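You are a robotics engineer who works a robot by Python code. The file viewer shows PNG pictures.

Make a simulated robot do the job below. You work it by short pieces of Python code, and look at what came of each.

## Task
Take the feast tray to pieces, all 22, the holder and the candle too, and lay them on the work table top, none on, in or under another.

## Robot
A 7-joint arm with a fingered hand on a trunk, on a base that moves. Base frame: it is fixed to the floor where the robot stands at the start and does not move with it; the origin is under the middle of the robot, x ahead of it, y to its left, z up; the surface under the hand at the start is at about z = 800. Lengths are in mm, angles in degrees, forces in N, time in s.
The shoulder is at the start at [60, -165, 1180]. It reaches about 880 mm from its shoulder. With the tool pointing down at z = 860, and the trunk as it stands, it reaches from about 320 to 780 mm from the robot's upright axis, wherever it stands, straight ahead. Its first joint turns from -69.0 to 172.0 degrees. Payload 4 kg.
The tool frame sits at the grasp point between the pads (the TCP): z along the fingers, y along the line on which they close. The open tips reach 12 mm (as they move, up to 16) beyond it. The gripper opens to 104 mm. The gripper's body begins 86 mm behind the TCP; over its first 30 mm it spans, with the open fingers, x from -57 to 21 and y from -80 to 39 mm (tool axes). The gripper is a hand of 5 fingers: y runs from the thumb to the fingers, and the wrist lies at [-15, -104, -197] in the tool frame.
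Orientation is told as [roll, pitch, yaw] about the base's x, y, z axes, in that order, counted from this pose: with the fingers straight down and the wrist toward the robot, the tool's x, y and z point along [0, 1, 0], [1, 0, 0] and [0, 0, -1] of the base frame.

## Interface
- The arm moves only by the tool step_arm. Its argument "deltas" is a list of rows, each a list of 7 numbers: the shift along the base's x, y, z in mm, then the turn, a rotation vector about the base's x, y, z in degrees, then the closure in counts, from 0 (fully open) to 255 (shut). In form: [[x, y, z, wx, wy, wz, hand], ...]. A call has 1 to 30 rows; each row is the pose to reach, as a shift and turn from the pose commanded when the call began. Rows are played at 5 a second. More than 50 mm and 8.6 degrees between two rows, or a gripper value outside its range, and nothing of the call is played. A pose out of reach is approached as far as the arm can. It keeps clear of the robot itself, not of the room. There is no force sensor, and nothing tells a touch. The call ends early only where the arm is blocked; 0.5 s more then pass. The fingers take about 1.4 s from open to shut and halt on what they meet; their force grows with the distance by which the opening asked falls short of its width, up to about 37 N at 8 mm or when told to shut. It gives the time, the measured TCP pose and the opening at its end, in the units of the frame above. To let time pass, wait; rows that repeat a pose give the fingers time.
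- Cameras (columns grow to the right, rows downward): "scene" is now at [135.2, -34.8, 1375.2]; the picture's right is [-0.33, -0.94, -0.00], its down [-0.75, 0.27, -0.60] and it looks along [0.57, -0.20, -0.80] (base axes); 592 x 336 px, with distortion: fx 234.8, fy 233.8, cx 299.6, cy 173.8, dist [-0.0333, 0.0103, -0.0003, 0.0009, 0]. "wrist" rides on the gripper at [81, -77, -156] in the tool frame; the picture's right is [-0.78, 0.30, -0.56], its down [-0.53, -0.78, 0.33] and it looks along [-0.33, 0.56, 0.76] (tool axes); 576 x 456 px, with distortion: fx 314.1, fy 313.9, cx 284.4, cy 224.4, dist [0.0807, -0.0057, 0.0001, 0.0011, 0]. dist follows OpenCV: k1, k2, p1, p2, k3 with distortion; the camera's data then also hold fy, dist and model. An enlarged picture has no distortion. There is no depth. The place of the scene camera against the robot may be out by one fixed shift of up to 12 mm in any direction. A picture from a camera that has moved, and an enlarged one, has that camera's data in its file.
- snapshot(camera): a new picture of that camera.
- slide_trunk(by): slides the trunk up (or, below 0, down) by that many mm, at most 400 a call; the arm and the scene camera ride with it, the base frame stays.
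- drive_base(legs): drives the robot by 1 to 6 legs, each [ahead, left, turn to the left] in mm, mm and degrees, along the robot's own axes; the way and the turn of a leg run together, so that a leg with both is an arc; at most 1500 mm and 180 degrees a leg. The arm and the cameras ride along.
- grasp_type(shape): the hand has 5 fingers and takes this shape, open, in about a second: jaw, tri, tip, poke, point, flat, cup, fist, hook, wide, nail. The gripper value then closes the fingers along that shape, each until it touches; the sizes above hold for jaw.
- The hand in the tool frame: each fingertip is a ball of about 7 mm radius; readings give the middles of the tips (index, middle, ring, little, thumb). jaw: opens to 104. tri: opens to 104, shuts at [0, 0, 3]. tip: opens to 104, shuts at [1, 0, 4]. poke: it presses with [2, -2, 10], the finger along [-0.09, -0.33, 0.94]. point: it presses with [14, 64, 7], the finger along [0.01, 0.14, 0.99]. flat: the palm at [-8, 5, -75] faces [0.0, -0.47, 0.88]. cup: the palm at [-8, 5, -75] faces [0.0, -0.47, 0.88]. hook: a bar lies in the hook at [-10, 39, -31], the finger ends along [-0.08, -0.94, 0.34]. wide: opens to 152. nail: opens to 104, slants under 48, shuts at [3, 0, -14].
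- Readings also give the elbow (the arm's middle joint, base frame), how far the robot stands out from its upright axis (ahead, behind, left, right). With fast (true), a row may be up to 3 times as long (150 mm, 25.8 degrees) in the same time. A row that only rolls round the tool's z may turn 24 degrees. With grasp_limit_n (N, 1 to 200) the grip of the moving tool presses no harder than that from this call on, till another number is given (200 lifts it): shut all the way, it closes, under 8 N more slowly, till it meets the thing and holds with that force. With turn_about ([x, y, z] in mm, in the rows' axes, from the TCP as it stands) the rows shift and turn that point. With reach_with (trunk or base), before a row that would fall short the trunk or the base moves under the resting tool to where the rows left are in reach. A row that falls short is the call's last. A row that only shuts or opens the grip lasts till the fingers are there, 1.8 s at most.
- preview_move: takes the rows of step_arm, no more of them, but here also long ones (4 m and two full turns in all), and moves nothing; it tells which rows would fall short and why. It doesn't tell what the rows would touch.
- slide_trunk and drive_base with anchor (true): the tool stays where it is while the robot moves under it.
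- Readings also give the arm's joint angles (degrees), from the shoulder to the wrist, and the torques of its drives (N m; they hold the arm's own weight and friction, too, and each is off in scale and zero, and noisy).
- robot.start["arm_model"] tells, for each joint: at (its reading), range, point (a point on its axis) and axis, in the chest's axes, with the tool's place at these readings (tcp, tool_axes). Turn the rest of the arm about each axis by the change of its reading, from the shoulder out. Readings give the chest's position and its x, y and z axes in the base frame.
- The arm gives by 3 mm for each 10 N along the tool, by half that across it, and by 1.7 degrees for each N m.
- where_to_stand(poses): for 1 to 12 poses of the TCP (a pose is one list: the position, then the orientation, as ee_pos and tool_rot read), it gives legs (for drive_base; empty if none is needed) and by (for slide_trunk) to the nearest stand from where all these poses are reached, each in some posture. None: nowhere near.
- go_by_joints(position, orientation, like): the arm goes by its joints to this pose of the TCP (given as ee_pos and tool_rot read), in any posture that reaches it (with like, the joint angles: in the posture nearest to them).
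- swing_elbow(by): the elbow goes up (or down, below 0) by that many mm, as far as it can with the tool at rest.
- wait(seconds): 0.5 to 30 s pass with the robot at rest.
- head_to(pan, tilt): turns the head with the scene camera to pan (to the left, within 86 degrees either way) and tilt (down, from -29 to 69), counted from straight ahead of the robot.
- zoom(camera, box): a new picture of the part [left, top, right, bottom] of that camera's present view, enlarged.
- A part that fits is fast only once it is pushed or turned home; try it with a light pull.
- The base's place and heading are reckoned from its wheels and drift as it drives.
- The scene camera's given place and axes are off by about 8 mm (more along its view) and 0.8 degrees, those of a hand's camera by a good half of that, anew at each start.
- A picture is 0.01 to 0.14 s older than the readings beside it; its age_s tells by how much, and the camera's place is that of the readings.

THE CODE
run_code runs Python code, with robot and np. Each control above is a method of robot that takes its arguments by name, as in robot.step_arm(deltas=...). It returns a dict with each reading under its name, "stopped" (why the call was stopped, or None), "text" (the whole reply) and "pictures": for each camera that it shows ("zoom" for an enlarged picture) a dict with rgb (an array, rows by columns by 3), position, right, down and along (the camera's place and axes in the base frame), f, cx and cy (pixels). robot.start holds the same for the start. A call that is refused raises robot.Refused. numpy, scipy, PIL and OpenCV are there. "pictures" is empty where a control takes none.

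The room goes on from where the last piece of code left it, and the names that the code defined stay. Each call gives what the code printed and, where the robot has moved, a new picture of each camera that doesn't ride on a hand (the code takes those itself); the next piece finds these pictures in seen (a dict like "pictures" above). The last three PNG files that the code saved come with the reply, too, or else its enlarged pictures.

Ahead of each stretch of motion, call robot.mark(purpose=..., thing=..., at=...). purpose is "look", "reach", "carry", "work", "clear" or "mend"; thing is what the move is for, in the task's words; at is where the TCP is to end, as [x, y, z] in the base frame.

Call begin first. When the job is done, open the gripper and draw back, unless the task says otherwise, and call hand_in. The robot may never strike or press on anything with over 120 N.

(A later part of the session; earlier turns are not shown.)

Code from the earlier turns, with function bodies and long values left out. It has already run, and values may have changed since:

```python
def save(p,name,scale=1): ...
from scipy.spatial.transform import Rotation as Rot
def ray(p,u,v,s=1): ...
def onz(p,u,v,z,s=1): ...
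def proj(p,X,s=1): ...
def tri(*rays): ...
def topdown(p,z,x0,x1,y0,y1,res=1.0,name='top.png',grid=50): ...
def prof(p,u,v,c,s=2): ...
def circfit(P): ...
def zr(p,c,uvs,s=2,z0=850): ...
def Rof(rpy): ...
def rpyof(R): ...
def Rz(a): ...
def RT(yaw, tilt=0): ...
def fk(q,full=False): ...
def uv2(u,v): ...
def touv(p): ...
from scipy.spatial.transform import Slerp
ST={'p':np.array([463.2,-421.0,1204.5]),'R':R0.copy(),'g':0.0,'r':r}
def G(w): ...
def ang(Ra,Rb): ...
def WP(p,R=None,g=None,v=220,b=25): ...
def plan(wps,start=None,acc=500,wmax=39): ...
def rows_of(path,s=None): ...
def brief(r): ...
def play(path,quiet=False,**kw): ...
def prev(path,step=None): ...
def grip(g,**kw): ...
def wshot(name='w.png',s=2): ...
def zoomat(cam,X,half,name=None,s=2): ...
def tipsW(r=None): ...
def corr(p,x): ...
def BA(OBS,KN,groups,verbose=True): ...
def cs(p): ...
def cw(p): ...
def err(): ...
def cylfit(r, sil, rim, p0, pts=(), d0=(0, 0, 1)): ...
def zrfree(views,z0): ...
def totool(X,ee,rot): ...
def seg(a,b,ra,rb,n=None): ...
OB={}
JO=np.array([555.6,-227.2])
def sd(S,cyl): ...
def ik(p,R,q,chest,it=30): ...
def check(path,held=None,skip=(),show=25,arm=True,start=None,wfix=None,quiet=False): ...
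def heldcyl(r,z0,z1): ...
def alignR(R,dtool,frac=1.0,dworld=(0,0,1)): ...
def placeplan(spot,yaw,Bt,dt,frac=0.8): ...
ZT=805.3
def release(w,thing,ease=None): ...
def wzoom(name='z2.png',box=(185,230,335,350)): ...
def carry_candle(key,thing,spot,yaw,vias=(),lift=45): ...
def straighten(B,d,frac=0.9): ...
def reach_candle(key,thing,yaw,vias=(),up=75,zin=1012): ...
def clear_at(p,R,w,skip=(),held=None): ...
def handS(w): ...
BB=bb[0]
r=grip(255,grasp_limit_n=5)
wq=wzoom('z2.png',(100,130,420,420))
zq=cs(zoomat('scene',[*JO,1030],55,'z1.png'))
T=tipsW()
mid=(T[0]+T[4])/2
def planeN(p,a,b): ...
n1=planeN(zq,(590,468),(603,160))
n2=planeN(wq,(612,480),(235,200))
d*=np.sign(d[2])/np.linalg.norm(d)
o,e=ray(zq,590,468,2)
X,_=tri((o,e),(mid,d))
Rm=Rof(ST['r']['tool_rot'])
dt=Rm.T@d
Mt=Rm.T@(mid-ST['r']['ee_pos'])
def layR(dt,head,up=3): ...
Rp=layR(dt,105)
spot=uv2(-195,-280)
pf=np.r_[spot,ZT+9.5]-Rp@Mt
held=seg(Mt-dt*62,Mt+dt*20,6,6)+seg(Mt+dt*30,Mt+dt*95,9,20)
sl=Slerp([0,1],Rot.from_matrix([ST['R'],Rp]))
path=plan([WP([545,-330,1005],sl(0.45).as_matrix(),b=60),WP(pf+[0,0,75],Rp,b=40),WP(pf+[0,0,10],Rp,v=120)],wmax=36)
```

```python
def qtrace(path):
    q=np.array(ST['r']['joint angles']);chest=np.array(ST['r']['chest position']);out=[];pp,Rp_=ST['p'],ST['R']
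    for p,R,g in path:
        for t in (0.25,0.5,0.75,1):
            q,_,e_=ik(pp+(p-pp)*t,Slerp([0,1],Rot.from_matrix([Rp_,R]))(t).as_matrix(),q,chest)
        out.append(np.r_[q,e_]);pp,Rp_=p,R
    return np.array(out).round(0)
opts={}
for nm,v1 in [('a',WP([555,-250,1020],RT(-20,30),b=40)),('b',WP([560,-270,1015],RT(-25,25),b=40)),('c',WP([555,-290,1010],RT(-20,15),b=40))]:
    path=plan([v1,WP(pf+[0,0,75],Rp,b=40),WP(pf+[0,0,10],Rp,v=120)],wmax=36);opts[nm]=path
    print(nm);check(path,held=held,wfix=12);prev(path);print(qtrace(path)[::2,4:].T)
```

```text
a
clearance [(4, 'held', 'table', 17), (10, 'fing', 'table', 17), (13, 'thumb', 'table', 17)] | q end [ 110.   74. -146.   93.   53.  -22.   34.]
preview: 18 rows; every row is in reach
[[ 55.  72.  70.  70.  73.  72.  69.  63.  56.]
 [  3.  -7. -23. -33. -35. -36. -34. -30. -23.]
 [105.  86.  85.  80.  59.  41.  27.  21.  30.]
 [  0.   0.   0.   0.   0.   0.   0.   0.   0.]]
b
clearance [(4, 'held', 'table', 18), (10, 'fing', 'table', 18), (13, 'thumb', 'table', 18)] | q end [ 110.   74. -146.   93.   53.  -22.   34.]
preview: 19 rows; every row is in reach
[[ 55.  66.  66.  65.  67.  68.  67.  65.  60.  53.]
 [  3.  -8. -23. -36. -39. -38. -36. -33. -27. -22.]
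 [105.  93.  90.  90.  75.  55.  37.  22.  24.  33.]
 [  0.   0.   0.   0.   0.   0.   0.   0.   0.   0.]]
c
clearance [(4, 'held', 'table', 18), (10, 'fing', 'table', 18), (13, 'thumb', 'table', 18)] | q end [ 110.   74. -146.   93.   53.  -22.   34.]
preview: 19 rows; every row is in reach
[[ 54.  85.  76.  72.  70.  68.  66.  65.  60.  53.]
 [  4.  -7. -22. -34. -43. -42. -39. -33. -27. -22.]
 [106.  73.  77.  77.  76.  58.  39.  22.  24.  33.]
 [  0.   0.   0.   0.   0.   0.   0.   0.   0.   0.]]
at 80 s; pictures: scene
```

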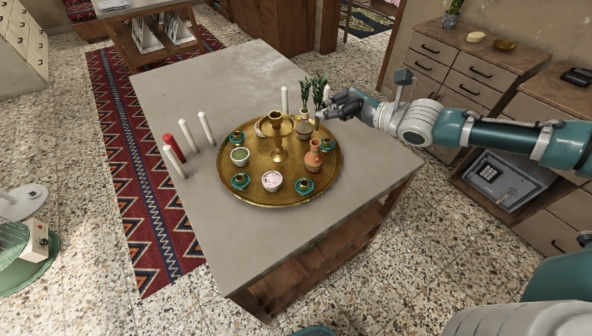

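```python
robot.mark(purpose='carry',thing='the sprig from the orange jug',at=pf.tolist())
play(opts['c']);print(ST['r']['fingertips'],tipsW()[[0,4]])
wq=wzoom('z2.png',(60,100,420,420));zq=cs(zoomat('scene',[*uv2(-195,-250),830],40,'z1.png'))
```

```text
t: 82.0
ee_pos: [557.1, -237.9, 1018.3]
tool_rot: [63.3, 0.0, -20.3]
width: 4.0
shape: tip
fingertips: [[0.6, 8.9, 5.3], [-8.4, -3.1, -57.1], [-25.4, -6.3, -63.9], [-36.7, -6.0, -69.6], [1.3, -13.9, 3.2]]
joint angles: [124.3, 80.7, -144.4, 112.3, 50.4, -0.1, 109.5]
joint torques: [8.43, -7.27, 7.01, -0.66, -0.2, 0.94, -0.16]
elbow: [125.6, -500.0, 1209.3]
out of reach, approached as far as the arm can: row 3 (row 3: joint 3 at its end (1 is at the shoulder); short by 7.0 mm and 7.0 degrees)
joints allow a turn about the tool's z of: [0.0, 0.0]
trunk travel left (down, up): [-679.0, 231.0]
robot x, y, heading: [1.6, -2.6, 0.1]
stands out: [582.0, 240.0, 240.0, 573.0]
chest position: [1.4, -4.7, 1188.7]
chest axes: [[1.0, 0.0, -0.0016], [0.0, 1.0, 0.0037], [0.0016, -0.0037, 1.0]]
head pan, tilt: [-19.4, 52.8]
Traceback (most recent call last):
  File "code48", line 2, in <module>
    play(opts['c']);print(ST['r']['fingertips'],tipsW()[[0,4]])
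    ~~~~^^^^^^^^^^^
  File "code11", line 42, in play
    print(r['text']);raise RuntimeError('stopped')
                     ^^^^^^^^^^^^^^^^^^^^^^^^^^^^^
RuntimeError: stopped
at 82 s; pictures: scene
```

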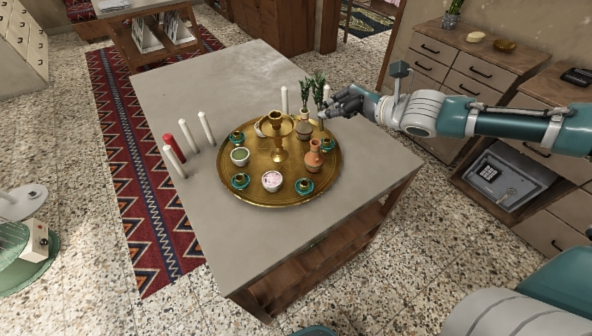

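```python
def sync():
    r=ST['r'];ST['p']=np.array(r['ee_pos'],float);ST['R']=Rof(r['tool_rot'])
sync();ST['g']=255
qn=np.array(ST['r']['joint angles']);chest=np.array(ST['r']['chest position'])
def jpath(qa,qb,n=20):
    P0,R0_=fk(qa);off=ST['p']-(P0+chest)
    return [(fk(qa+(qb-qa)*t)[0]+chest+off,fk(qa+(qb-qa)*t)[1],ST['g']) for t in np.linspace(0,1,n+1)[1:]]
pa=pf+[0,0,90]
for seed in ([60,70,-75,100,75,-45,15],[75,70,-95,100,70,-40,20],[90,72,-115,100,65,-35,25]):
    qb,pts,e_=ik(pa,Rp,seed,chest,100);print(qb,e_,'elbow',pts[3])
    jp=jpath(qn,qb);print(np.array([p for p,_,_ in jp])[::3].T);check(jp,held=held,wfix=12,arm=False,show=60)
```

```text
[ 61.8  84.2 -74.4  98.7  64.4 -43.1   9.2] 0.05027508579850122 elbow [ 109.4 -501.3 1170.1]
[[ 561.4  571.3  575.9  574.6  567.2  554.   535.9]
 [-245.9 -272.9 -304.3 -339.1 -376.  -413.7 -450.9]
 [1010.9  988.9  967.5  947.7  930.3  916.   905.5]]
clearance [(30, 'held', 'jugO', 0)] | q end [ 124.   81. -144.  112.   50.   -0.  110.]
[ 79.6  84.3 -93.7  98.7  65.  -41.4  10.5] 0.03853026058720362 elbow [ 111.7 -501.4 1179.9]
[[ 561.1  570.   573.8  572.1  564.8  552.3  535.4]
 [-246.8 -276.1 -308.6 -343.6 -379.9 -416.2 -451.6]
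 [1010.8  988.6  967.3  947.7  930.5  916.3  905.7]]
clearance [(30, 'held', 'jugO', 0)] | q end [ 124.   81. -144.  112.   50.   -0.  110.]
[  97.6   83.9 -113.3   98.6   65.6  -39.5   11.7] 0.010553428293214462 elbow [ 114.4 -501.1 1190.2]
[[ 560.8  568.8  571.9  569.8  562.6  550.7  535. ]
 [-247.6 -278.6 -312.2 -347.4 -383.1 -418.4 -452.2]
 [1010.8  988.4  967.2  947.7  930.7  916.6  905.8]]
clearance [(31, 'held', 'jugO', 0)] | q end [ 124.   81. -144.  112.   50.   -0.  110.]
at 82 s; pictures: none, as the robot has not moved
```

```python
robot.mark(purpose='carry',thing='the sprig from the orange jug',at=pf.tolist())
r=robot.go_by_joints(position=pa.tolist(),orientation=rpyof(Rp).tolist(),like=[66,84,-79,98.7,64.5,-42.7,9.5])
ST.update(p=pa.copy(),R=Rp.copy(),r=r);brief(r);print(r['fingertips'])
wq=wzoom('z2.png',(60,100,420,420));zq=cs(zoomat('scene',[*uv2(-195,-250),890],45,'z1.png'))
```

```text
Traceback (most recent call last):
  File "code50", line 2, in <module>
    r=robot.go_by_joints(position=pa.tolist(),orientation=rpyof(Rp).tolist(),like=[66,84,-79,98.7,64.5,-42.7,9.5])
Refused: it found no way there; nothing moved
at 82 s; pictures: scene
```

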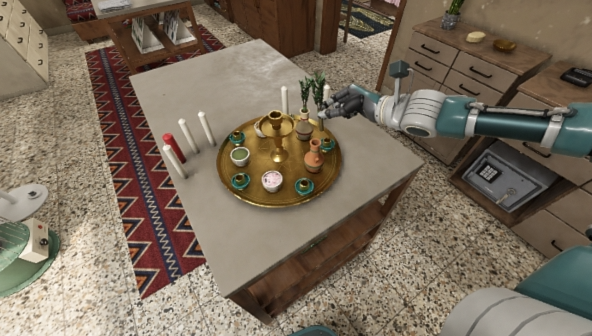

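```python
qb,pts,e_=ik(pa,Rp,[66,84,-79,98.7,64.5,-42.7,9.5],chest,100)
jp=jpath(qn,qb,16)
print(np.array([[np.linalg.norm(b[0]-a[0]),ang(a[1],b[1])] for a,b in zip([(ST['p'],ST['R'])]+jp[:-1],jp)]).T)
print(robot.preview_move(deltas=rows_of(jp))['text'])
print(robot.preview_move(deltas=[[0,0,0,0,0,0,255]])['text'])
print(qtrace(jp).T)
```

```text
[[14.8 15.1 15.5 15.8 16.1 16.4 16.6 16.9 17.1 17.3 17.4 17.5 17.6 17.6 17.6 17.5]
 [ 6.2  5.6  5.6  5.5  5.5  5.5  5.4  5.4  5.4  5.4  5.3  5.3  5.3  5.3  5.3  5.3]]
every row is in reach
fingertips at the last pose, as now bent (base frame): [[536.0, -461.0, 898.0], [524.0, -456.0, 960.0], [523.0, -470.0, 971.0], [525.0, -480.0, 980.0], [514.0, -465.0, 900.0]]
every row is in reach
fingertips at the last pose, as now bent (base frame): [[566.0, -235.0, 1017.0], [534.0, -288.0, 1036.0], [526.0, -299.0, 1025.0], [523.0, -309.0, 1017.0], [543.0, -229.0, 1018.0]]
[[ 120.  119.  119.  121.  123.  124.  124.  124.  124.  124.  124.  125.  125.  125.  125.  125.]
 [  80.   80.   80.   79.   78.   78.   78.   78.   78.   78.   78.   78.   78.   79.   79.   80.]
 [-141. -139. -140. -142. -145. -147. -147. -147. -147. -147. -147. -147. -147. -147. -147. -147.]
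 [ 110.  109.  109.  108.  107.  106.  105.  104.  103.  102.  102.  101.  100.   99.   98.   97.]
 [  48.   45.   43.   41.   41.   42.   46.   49.   52.   55.   57.   60.   62.   64.   66.   68.]
 [  -1.   -4.   -5.   -7.   -9.  -10.  -12.  -14.  -16.  -19.  -21.  -23.  -25.  -28.  -30.  -33.]
 [ 107.  105.  102.   99.   96.   90.   81.   74.   66.   58.   51.   44.   36.   29.   22.   15.]
 [   0.    0.    0.    0.    0.    0.    0.    0.    0.    0.    0.    0.    0.    0.    0.    0.]]
at 82 s; pictures: scene
```

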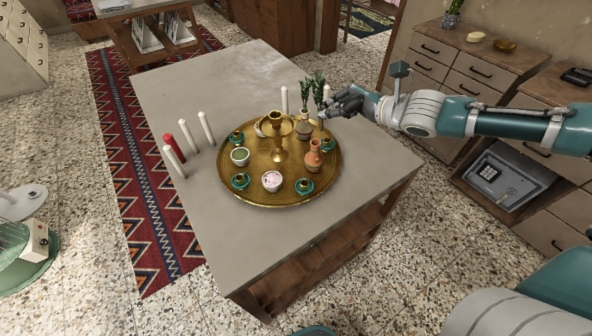

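```python
robot.mark(purpose='mend',thing='the sprig from the orange jug',at=ST['p'].tolist())
r=robot.swing_elbow(by=-55);ST['r']=r;brief(r);print(r['fingertips'])
sync()
qn=np.array(r['joint angles']);chest=np.array(r['chest position'])
path=plan([WP([572,-320,985],Slerp([0,1],Rot.from_matrix([ST['R'],Rp]))(0.42).as_matrix(),b=70),WP(pf+[0,0,75],Rp,b=40),WP(pf+[0,0,10],Rp,v=120)],wmax=34)
check(path,held=held,wfix=12);ok=prev(path);print(qtrace(path)[::2].T)
```

```text
t 82.5 pos [556.3, -237.3, 1017.9] err [-0.8  0.6 -0.4] rot [63.3, 0.1, -20.3] aerr 0.1 w 4.0 stopped None
  q [124.2, 80.7, -144.5, 112.2, 50.5, 0.0, 109.5] tq [8.51, -6.54, 7.55, -0.38, -0.26, 0.86, -0.14] elbow [125.6, -500.0, 1209.3] chest z 1188.7
[[0.6, 8.9, 5.3], [-8.4, -3.1, -57.1], [-25.4, -6.3, -63.9], [-36.7, -6.0, -69.6], [1.3, -13.9, 3.2]]
clearance [(4, 'held', 'table', 16), (10, 'fing', 'table', 16), (13, 'thumb', 'table', 16)] | q end [   7.   62.   -9.   93. -130.   52.  172.]
preview: 17 rows; would fall short: row 1, 2, 3, 4, 5, 6, 7, 8, 9, 10, 11, 12, 13, 14, 15, 16, 17 (row 1: joint 3 at its end (1 is at the shoulder); short by 4.0 mm and 1.0 degrees; another posture of the arm reaches the last pose; with reach_with the robot looks for a place from which the rows are in reach)
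[[ 128.  170.  149.  138.  131.  111.   36.    7.    5.]
 [  79.   84.   81.   73.   76.   81.   81.   58.   55.]
 [-147. -147. -146. -147. -147. -126.  -46.    0.   -1.]
 [ 111.  125.  116.  100.   97.   97.   98.   96.   93.]
 [  36.  -37. -117.  -78.  -84.  -99. -115. -131. -133.]
 [   2.    2.   32.   21.   26.   35.   45.   62.   58.]
 [ 124.  172.  172.  172.  172.  172.  172.  170.  169.]
 [  28.  420.  351.  163.  102.   85.   58.    0.    0.]]
at 83 s; pictures: scene
```

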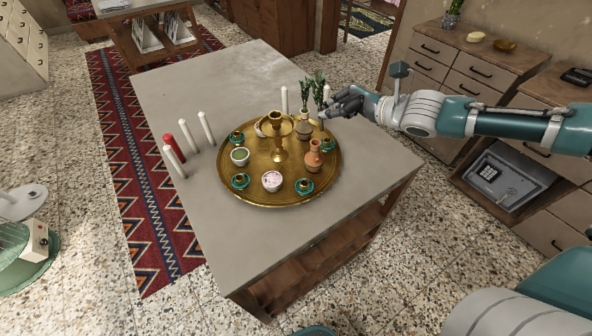

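```python
def jpath2(qa,qb,n,pw):
    P0,_=fk(qa);off=ST['p']-(P0+chest);out=[]
    Rfix=ST['R']@fk(qa)[1].T
    for t in np.linspace(0,1,n+1)[1:]:
        s=t*t*(3-2*t)*0.35+0.65*t
        q=qa+(qb-qa)*(1-(1-s)**np.array(pw));P,R=fk(q);out.append((P+chest+off*(1-t),Rot.from_rotvec(Rot.from_matrix(Rfix).as_rotvec()*(1-t)).as_matrix()@R,ST['g']))
    return out
for pw in ([1,1,1,1,1,1,1],[1.5,1,1.5,1,1,1.7,1],[2,1,2,1,1,2.2,0.9]):
    jp=jpath2(qn,qb,18,pw)
    print(pw,max(ang(a[1],b[1]) for a,b in zip([(ST['p'],ST['R'])]+jp[:-1],jp)));print(np.array([p for p,_,_ in jp])[::3].T)
    check(jp,held=held,wfix=12,arm=False,show=40);prev(jp);print(qtrace(jp)[::2,[0,2,4,5,6,7]].T)
```

```text
[1, 1, 1, 1, 1, 1, 1] 5.665705827004425
[[ 559.6  569.2  574.   569.6  556.1  537.9]
 [-243.5 -270.1 -308.  -353.5 -399.6 -439.2]
 [1012.4  991.4  966.6  942.8  924.3  912.8]]
clearance [(29, 'held', 'jugO', 1)] | q end [ 124.   81. -144.  112.   50.    0.  110.]
preview: 18 rows; every row is in reach
[[ 121.  120.  122.  125.  125.  125.  126.  126.  127.]
 [-142. -140. -143. -147. -147. -147. -147. -147. -147.]
 [  49.   45.   42.   44.   50.   56.   60.   64.   66.]
 [  -0.   -4.   -7.  -11.  -15.  -20.  -24.  -29.  -33.]
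 [ 108.  104.   99.   89.   72.   57.   43.   30.   20.]
 [   0.    0.    0.    0.    0.    0.    0.    0.    0.]]
[1.5, 1, 1.5, 1, 1, 1.7, 1] 5.716632713158963
[[ 560.5  570.2  569.9  558.6  542.8  530.6]
 [-244.8 -277.  -320.7 -368.4 -411.3 -444. ]
 [1009.9  981.2  951.7  928.5  914.8  909.4]]
clearance [(28, 'held', 'jugO', 1)] | q end [ 124.   81. -144.  112.   50.    0.  110.]
preview: 18 rows; every row is in reach
[[ 120.  119.  123.  125.  125.  125.  126.  126.  127.]
 [-141. -140. -145. -147. -147. -147. -147. -147. -147.]
 [  49.   45.   44.   49.   54.   58.   62.   65.   66.]
 [  -1.   -7.  -12.  -17.  -22.  -26.  -30.  -33.  -34.]
 [ 108.  105.   99.   85.   70.   56.   42.   30.   20.]
 [   0.    0.    0.    0.    0.    0.    0.    0.    0.]]
[2, 1, 2, 1, 1, 2.2, 0.9] 5.407098764700556
[[ 561.3  571.5  568.4  554.8  539.8  530. ]
 [-245.3 -280.  -325.7 -372.4 -412.4 -443.2]
 [1008.6  976.8  946.7  925.1  913.4  909.3]]
clearance [(26, 'held', 'jugO', 1)] | q end [ 124.   81. -144.  112.   50.    0.  110.]
preview: 18 rows; every row is in reach
[[ 120.  119.  122.  125.  125.  125.  126.  126.  127.]
 [-141. -139. -144. -147. -147. -147. -147. -147. -147.]
 [  49.   45.   46.   50.   55.   59.   62.   65.   66.]
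 [  -2.   -9.  -14.  -20.  -25.  -29.  -32.  -33.  -34.]
 [ 108.  106.  100.   88.   74.   59.   46.   33.   21.]
 [   0.    0.    0.    0.    0.    0.    0.    0.    0.]]
at 83 s; pictures: scene
```

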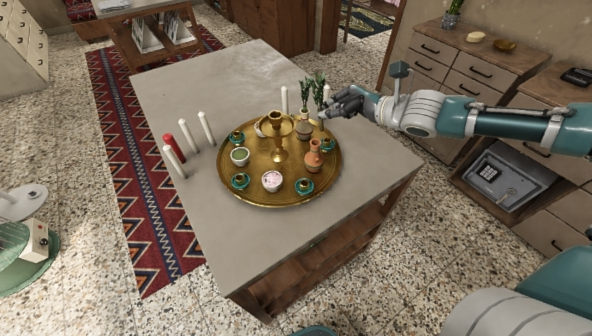

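```python
jp=jpath2(qn,qb,16,[1.5,1,1.5,1,1,1.7,1])
tail=plan([WP(pf+[0,0,10],Rp,v=110)],start=dict(p=jp[-1][0],R=jp[-1][1],g=255))
path=jp+tail
if prev(path):
    robot.mark(purpose='carry',thing='the sprig from the orange jug',at=pf.tolist())
    play(path);print(ST['r']['fingertips'],tipsW()[[0,4]])
wq=wzoom('z2.png',(60,100,420,420));zq=cs(zoomat('scene',[*uv2(-195,-250),830],40,'z1.png'))
```

```text
preview: 21 rows; every row is in reach
t 87.8 pos [526.1, -458.7, 829.3] err [-0.4  0.3  0.4] rot [-15.2, 0.4, 11.2] aerr 0.3 w 5.6 stopped None
  q [106.4, 78.4, -135.3, 95.7, 56.9, -28.0, 24.8] tq [10.05, -3.55, 6.92, -1.4, -0.38, 0.59, -0.13] elbow [142.7, -494.6, 1183.2] chest z 1175.7
[[0.6, 8.9, 5.3], [-8.4, -3.1, -57.1], [-25.4, -6.3, -63.9], [-36.7, -6.0, -69.6], [-0.2, -12.8, 3.3]] [[ 535.  -457.8  824. ]
 [ 513.7 -462.2  826.3]]
at 88 s; pictures: scene, z2.png, z1.png
```

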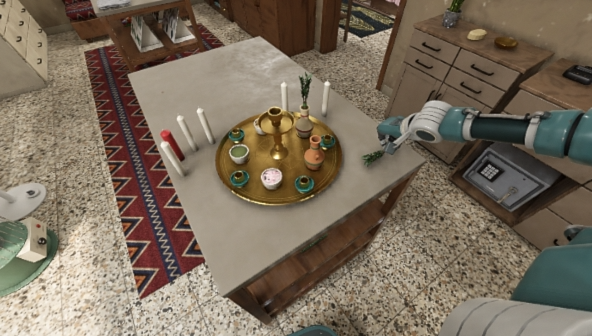

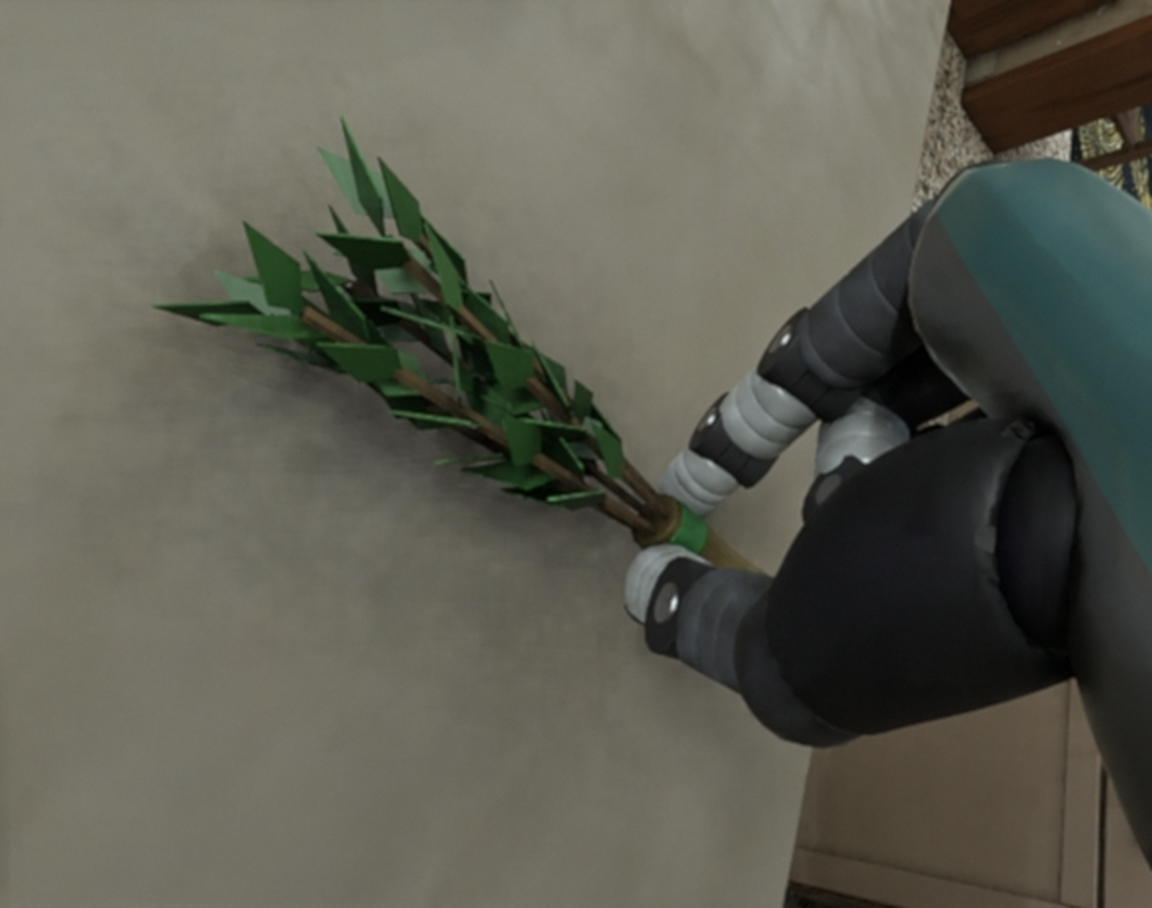

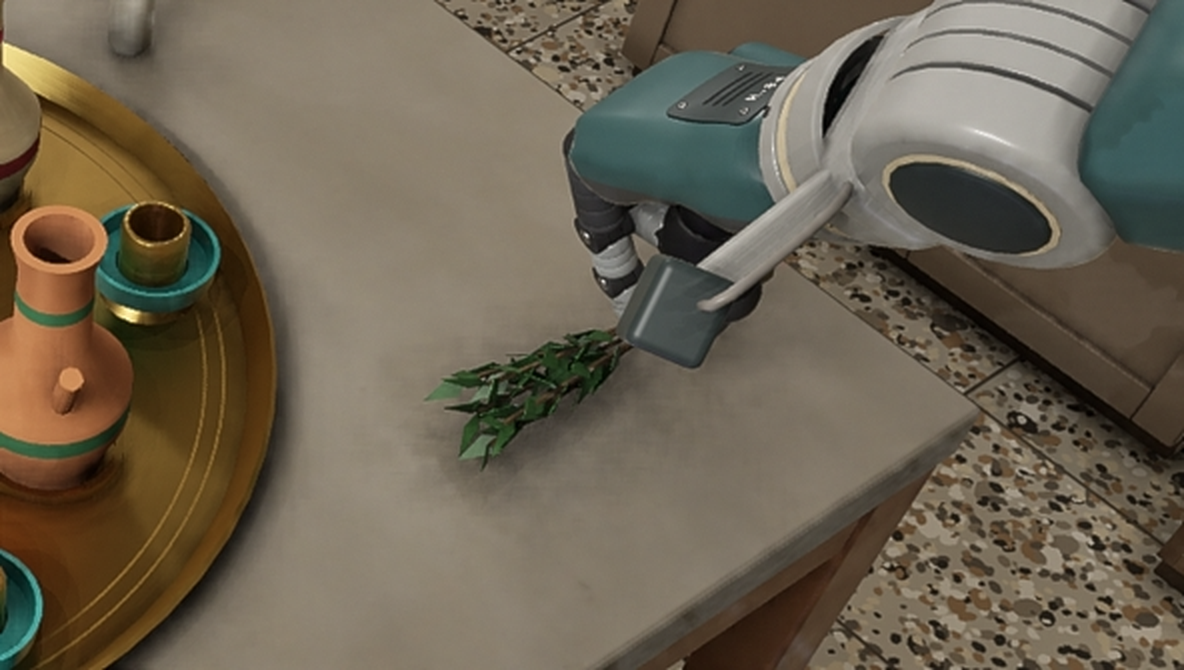

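```python
play(plan([WP(ST['p']+[0,0,-11],v=25)]));print(tipsW()[[0,4]])
wz=wzoom('z3.png',(60,100,420,420))
robot.mark(purpose='clear',thing='the sprig from the orange jug',at=(ST['p']+[0,0,60]).tolist())
grip(G(28))
wq=wzoom('z2.png',(60,100,420,420));zq=cs(zoomat('scene',[*uv2(-195,-250),830],40,'z1.png'))
```

```text
t 88.8 pos [525.0, -458.9, 818.0] err [-1.5  0.1  0.1] rot [-15.2, 0.4, 11.2] aerr 0.3 w 3.5 stopped None
  q [103.1, 78.2, -133.1, 95.1, 55.3, -27.2, 26.1] tq [9.18, -3.43, 6.94, -1.39, -0.46, 0.57, -0.04] elbow [142.9, -492.3, 1176.5] chest z 1171.9
[[ 533.2 -458.1  812.4]
 [ 510.9 -462.6  815.1]]
t 90.5 pos [525.1, -459.0, 817.9] err [-1.4  0.   0. ] rot [-15.2, 0.4, 11.2] aerr 0.3 w 27.5 stopped None
  q [103.1, 78.1, -133.1, 95.1, 55.3, -27.2, 26.1] tq [9.61, -3.19, 6.69, -1.11, -0.44, 0.5, -0.1] elbow [142.9, -492.3, 1176.5] chest z 1171.9
at 90 s; pictures: scene, z3.png, z2.png, z1.png
```

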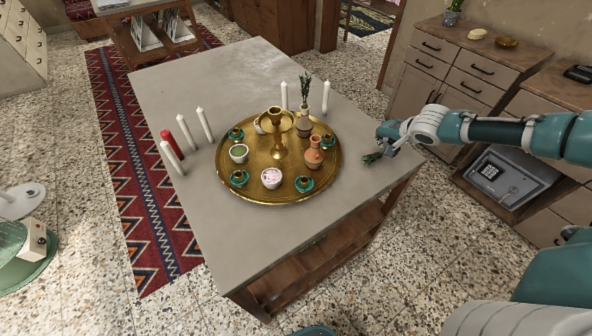

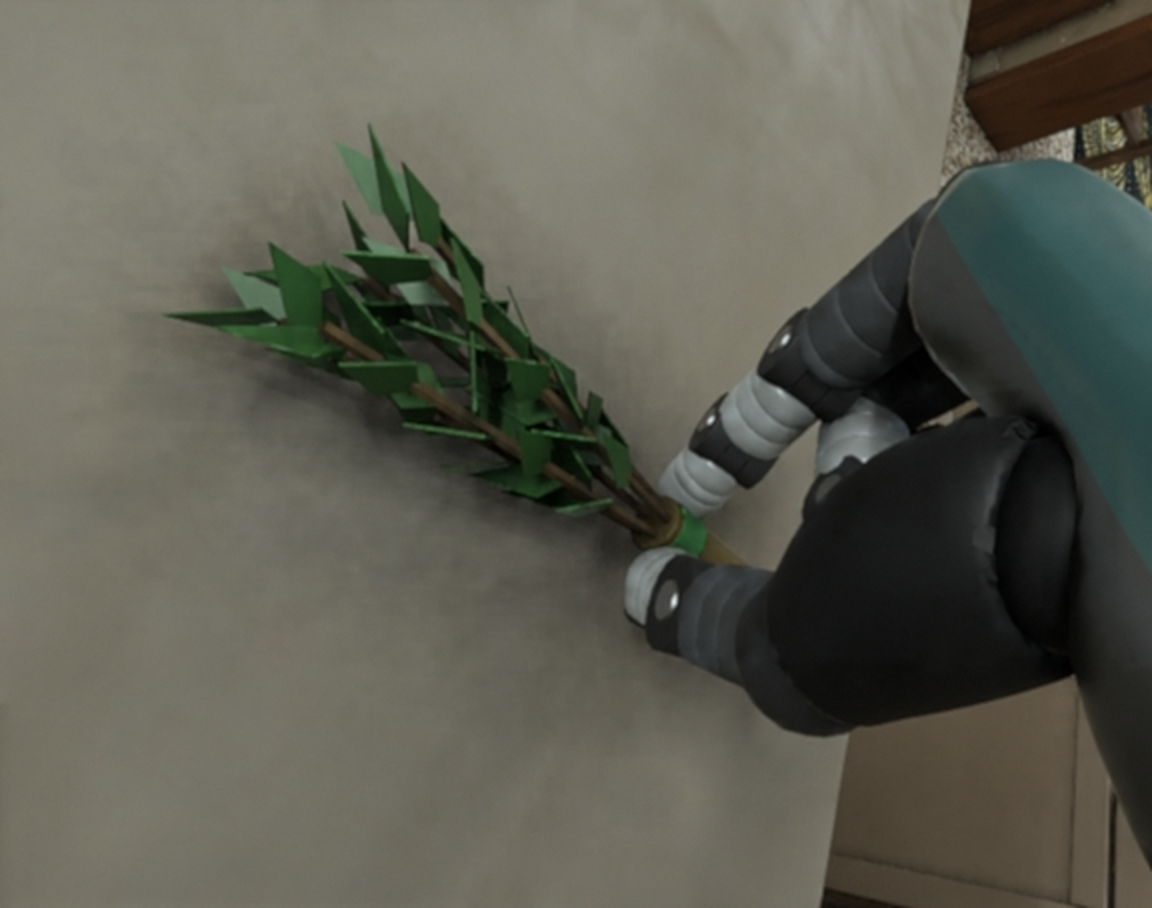

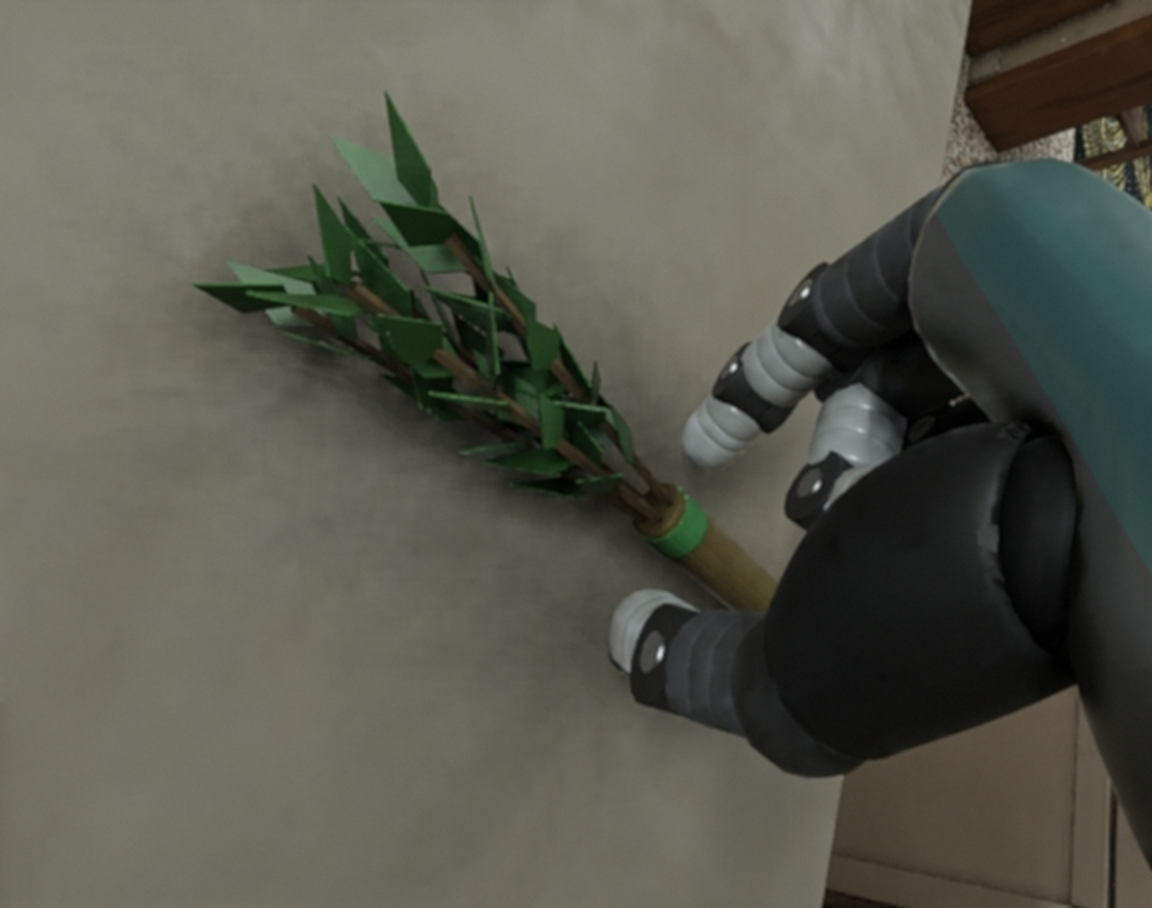

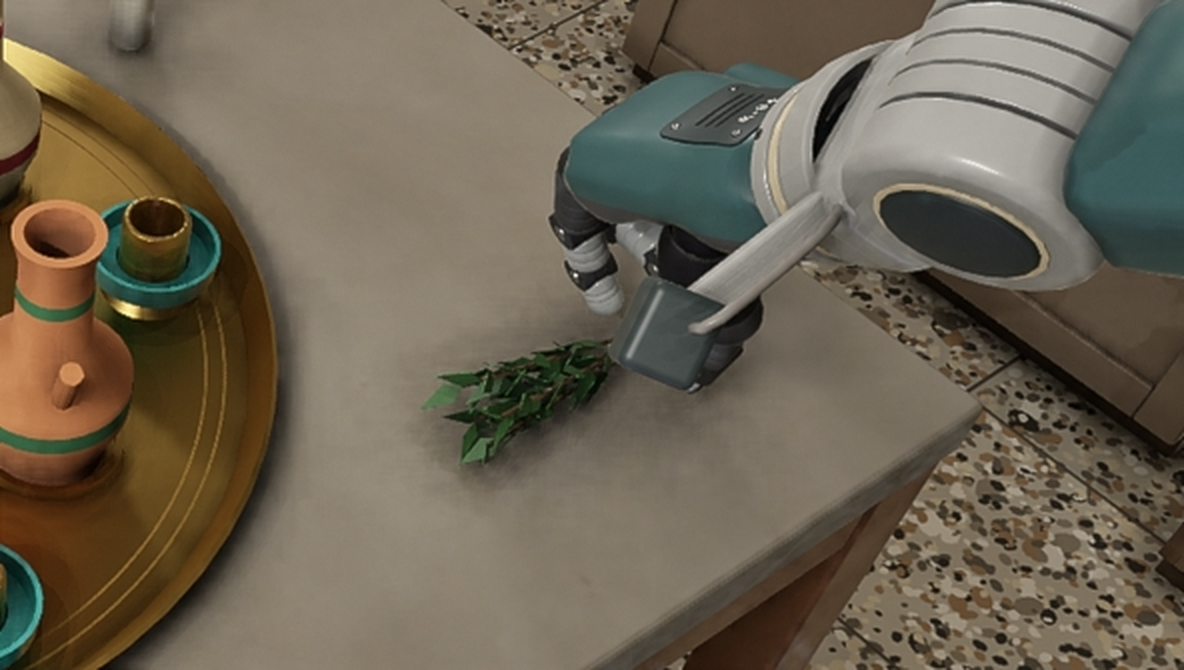

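```python
OB['sprig1']=[(*uv2(-195,v),r_,802,805+2*r_) for v,r_ in [(-335,7),(-320,7),(-305,7),(-290,7),(-275,8),(-255,12),(-235,16),(-210,20),(-188,23)]]
JB=np.array([699.0,-245.9]);JO=np.array([556.2,-226.3])
for k,c in (('B',JB),('O',JO)): OB['jug'+k]=[(*c,31,808,858),(*c,22,858,872),(*c,16,872,916)]
OB['jugO'].append((528,-223,6,860,884))
def sprig_reach(yaw,t):
    Rg=RT(yaw,t);pg=BB+[0,0,-2.2]-Rg@np.array([0.3,-1.0,3.8])
    return Rg,pg,plan([WP(ST['p']+[0,0,50],v=150,b=25),WP([610,-390,965],RT(yaw*0.6,t*0.55),G(40),b=50),WP(pg-Rg[:,2]*50+[0,0,6],Rg,b=25),WP(pg,Rg,G(28),v=70)],wmax=36)
for yaw,t in [(-25,58),(-15,58),(-5,58),(-15,50),(-15,68)]:
    Rg,pg,path=sprig_reach(yaw,t);print(yaw,t)
    check(path,skip=('sprigB','jugB','sprig1','table'),show=35);prev(path);print(qtrace(path)[-7::2,[2,4,5,6,7]].T.tolist())
```

```text
-25 58
clearance [(3, 'fing', 'table', 0), (6, 'thumb', 'table', 0)] | q end [  82.   60. -106.   80.  143.   -3.   16.]
preview: 19 rows; every row is in reach
[[-115.0, -105.0, -106.0, -106.0], [133.0, 141.0, 142.0, 142.0], [-15.0, -8.0, -6.0, -3.0], [20.0, 16.0, 17.0, 17.0], [0.0, 0.0, 0.0, 0.0]]
-15 58
clearance [(4, 'fing', 'table', 0), (6, 'thumb', 'table', 0)] | q end [  78.   57. -100.   70.  163.  -19.  -11.]
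preview: 18 rows; every row is in reach
[[-109.0, -100.0, -99.0, -98.0], [149.0, 161.0, 161.0, 162.0], [-28.0, -24.0, -22.0, -19.0], [-2.0, -8.0, -9.0, -10.0], [0.0, 0.0, 0.0, 0.0]]
-5 58
clearance [(3, 'fing', 'table', 0), (6, 'thumb', 'table', 0), (31, 'fing', 'wR', 14), (31, 'palm', 'wR', 17), (32, 'tuck', 'wR', 17)] | q end [ 76.  53. -95.  58. 164. -36. -18.]
preview: 18 rows; every row is in reach
[[-106.0, -96.0, -96.0, -95.0], [158.0, 164.0, 164.0, 164.0], [-41.0, -42.0, -39.0, -36.0], [-15.0, -17.0, -17.0, -18.0], [0.0, 0.0, 0.0, 0.0]]
-15 50
clearance [(3, 'fing', 'table', 0), (6, 'thumb', 'table', 0)] | q end [  86.   57. -109.   73.  146.  -17.    6.]
preview: 17 rows; every row is in reach
[[-115.0, -108.0, -108.0, -108.0], [134.0, 144.0, 144.0, 144.0], [-28.0, -22.0, -19.0, -17.0], [10.0, 7.0, 7.0, 7.0], [0.0, 0.0, 0.0, 0.0]]
-15 68
clearance [(3, 'fing', 'table', 0), (6, 'thumb', 'table', 0)] | q end [ 61.  56. -77.  66. 164. -25. -15.]
preview: 20 rows; every row is in reach
[[-95.0, -77.0, -77.0, -77.0], [164.0, 164.0, 164.0, 164.0], [-31.0, -30.0, -28.0, -25.0], [-14.0, -14.0, -15.0, -15.0], [0.0, 0.0, 0.0, 0.0]]
at 90 s; pictures: scene
```

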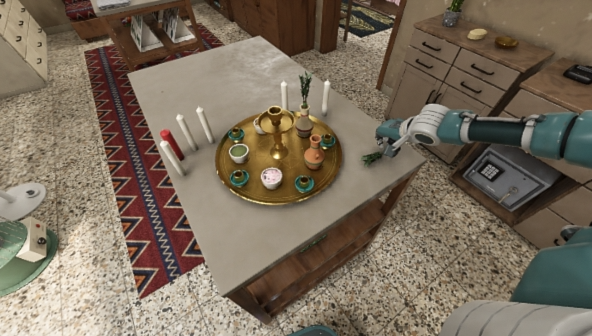

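```python
Rg,pg,path=sprig_reach(-13,53)
o=check(path,skip=('sprigB','sprig1'),show=20);print(qtrace(path)[::2,[2,4,5,6,7]].T)
if prev(path):
    robot.mark(purpose='reach',thing='the sprig in the beige jug',at=pg.tolist())
    play(path);print(ST['r']['fingertips']);print(tipsW()[[0,4]])
    wz=wzoom('z2.png',(230,240,330,340));zq=cs(zoomat('scene',BB,22,'z1.png'))
    print(proj(wz,tipsW()[[0,4]],2).mean(0),proj(zq,tipsW()[[0,4]],2).mean(0))
```

```text
clearance [(0, 'fing', 'jugB', 17), (1, 'thumb', 'jugB', 17), (3, 'fing', 'table', 0), (6, 'thumb', 'table', 0)] | q end [  83.   57. -104.   70.  155.  -20.   -5.]
[[-133. -131. -129. -125. -121. -115. -106. -104. -103.]
 [  58.   69.   88.  106.  121.  136.  150.  153.  154.]
 [ -27.  -34.  -34.  -35.  -36.  -32.  -27.  -24.  -22.]
 [  24.   15.   10.    6.    6.    3.   -1.   -3.   -4.]
 [   0.    0.    0.    0.    0.    0.    0.    0.    0.]]
preview: 18 rows; every row is in reach
t 94.6 pos [698.9, -249.0, 926.1] err [-0.3  0.3 -0.1] rot [53.0, -0.2, -12.7] aerr 0.4 w 26.7 stopped None
  q [76.1, 57.2, -93.0, 70.7, 140.3, -22.0, 4.9] tq [15.77, 2.81, 7.28, -0.54, 0.06, 0.51, -0.13] elbow [255.8, -441.3, 1127.1] chest z 1177.5
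[[-0.6, 20.4, 4.3], [-7.7, -4.2, -47.7], [-24.5, -7.4, -55.7], [-36.1, -7.9, -62.4], [-0.2, -20.4, 2.8]]
[[ 719.5 -250.5  923.1]
 [ 679.5 -242.5  924.2]]
[590.1 412.6] [617.1 360.6]
at 95 s; pictures: scene, z2.png, z1.png
```

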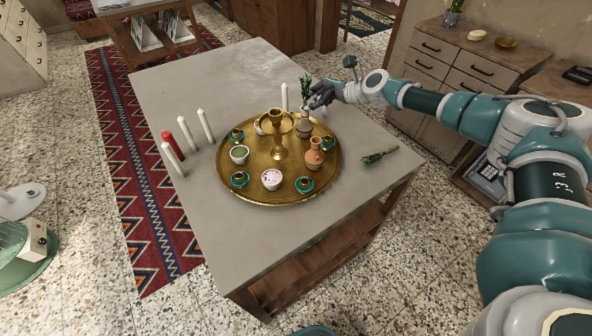

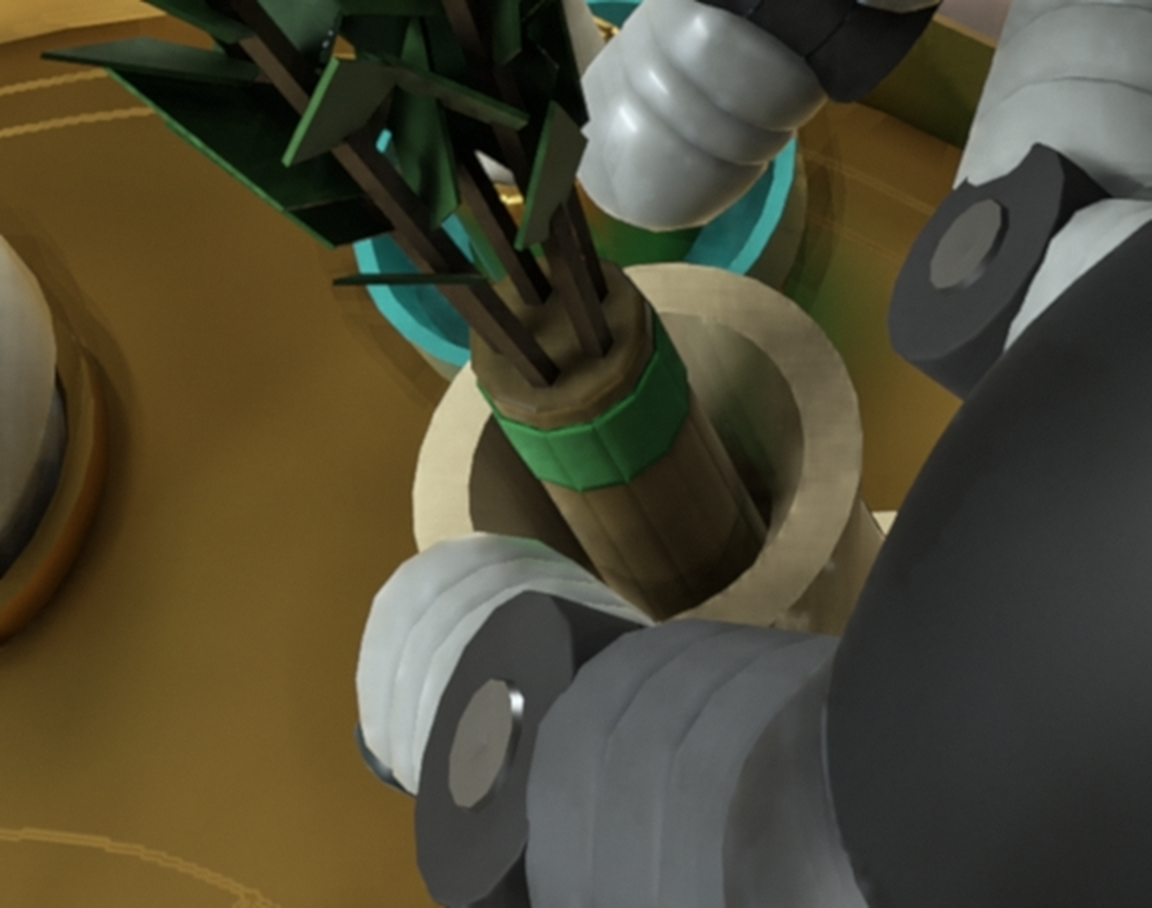

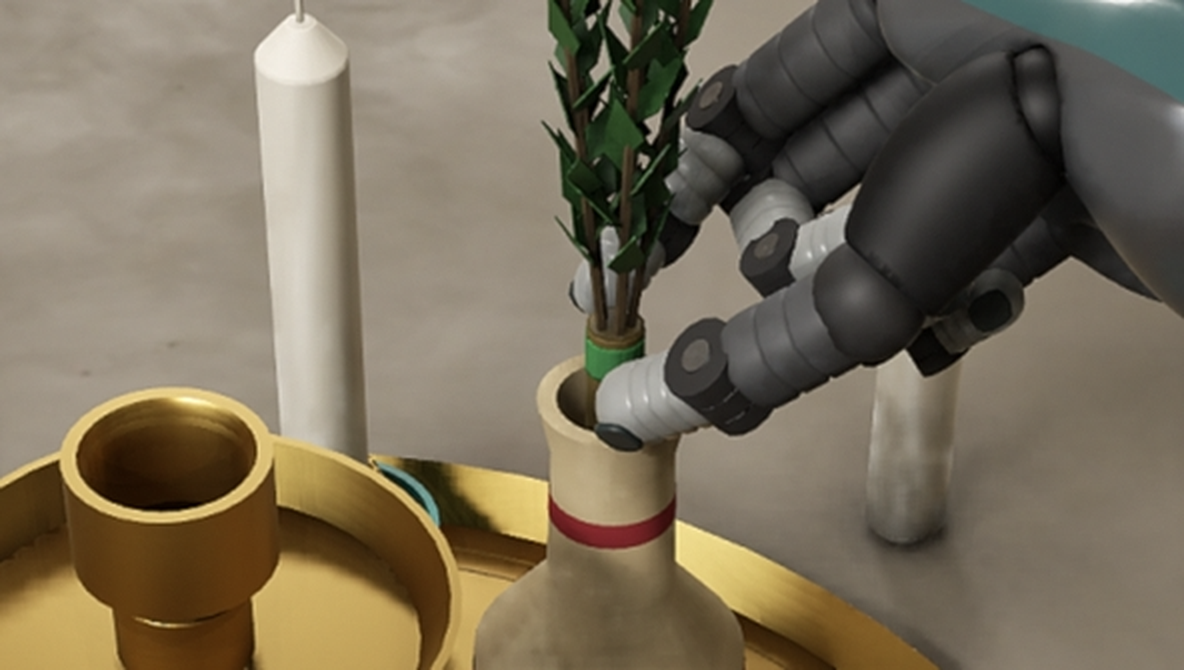

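```python
r=grip(255,grasp_limit_n=5);print(r['fingertips'])
ft=np.array(r['fingertips']);gap=np.linalg.norm(ft[0]-ft[4]);print(gap)
wz=wzoom('z3.png',(230,240,330,340))
if gap>18:
    path=plan([WP(ST['p']+[0,0,12],v=35,b=0),WP(ST['p']+[0,0,75],v=90)])
    if prev(path):
        robot.mark(purpose='carry',thing='the sprig from the beige jug',at=[*uv2(-245,-215),818])
        play(path);print(ST['r']['fingertips'])
wq=wzoom('z2.png',(100,130,420,420));zq=cs(zoomat('scene',[*JB,1020],45,'z1.png'))
```

```text
t 96.1 pos [698.6, -248.7, 925.9] err [-0.6  0.6 -0.3] rot [53.0, -0.3, -12.8] aerr 0.4 w 4.4 stopped None
  q [76.1, 57.3, -93.1, 70.8, 140.2, -21.8, 5.0] tq [15.66, 2.69, 7.37, -0.33, 0.07, 0.54, -0.14] elbow [255.8, -441.3, 1127.1] chest z 1177.5
[[0.8, 12.3, 4.5], [-7.7, -4.0, -51.7], [-25.6, -6.6, -59.8], [-36.3, -7.3, -66.1], [0.5, -11.5, 3.7]]
23.81533119652129
preview: 6 rows; every row is in reach
t 97.7 pos [696.6, -248.9, 1000.6] err [-2.6  0.4 -0.6] rot [53.0, -0.2, -12.8] aerr 0.3 w 4.2 stopped None
  q [87.8, 60.1, -98.4, 75.5, 131.8, -25.2, 18.7] tq [15.26, 0.68, 7.95, -1.03, 0.12, 0.69, -0.19] elbow [248.2, -451.9, 1169.9] chest z 1177.5
[[0.8, 12.3, 4.5], [-8.5, -3.2, -57.8], [-25.4, -5.8, -64.4], [-36.9, -6.3, -69.1], [0.5, -11.5, 3.7]]
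at 98 s; pictures: scene, z3.png, z2.png, z1.png
```

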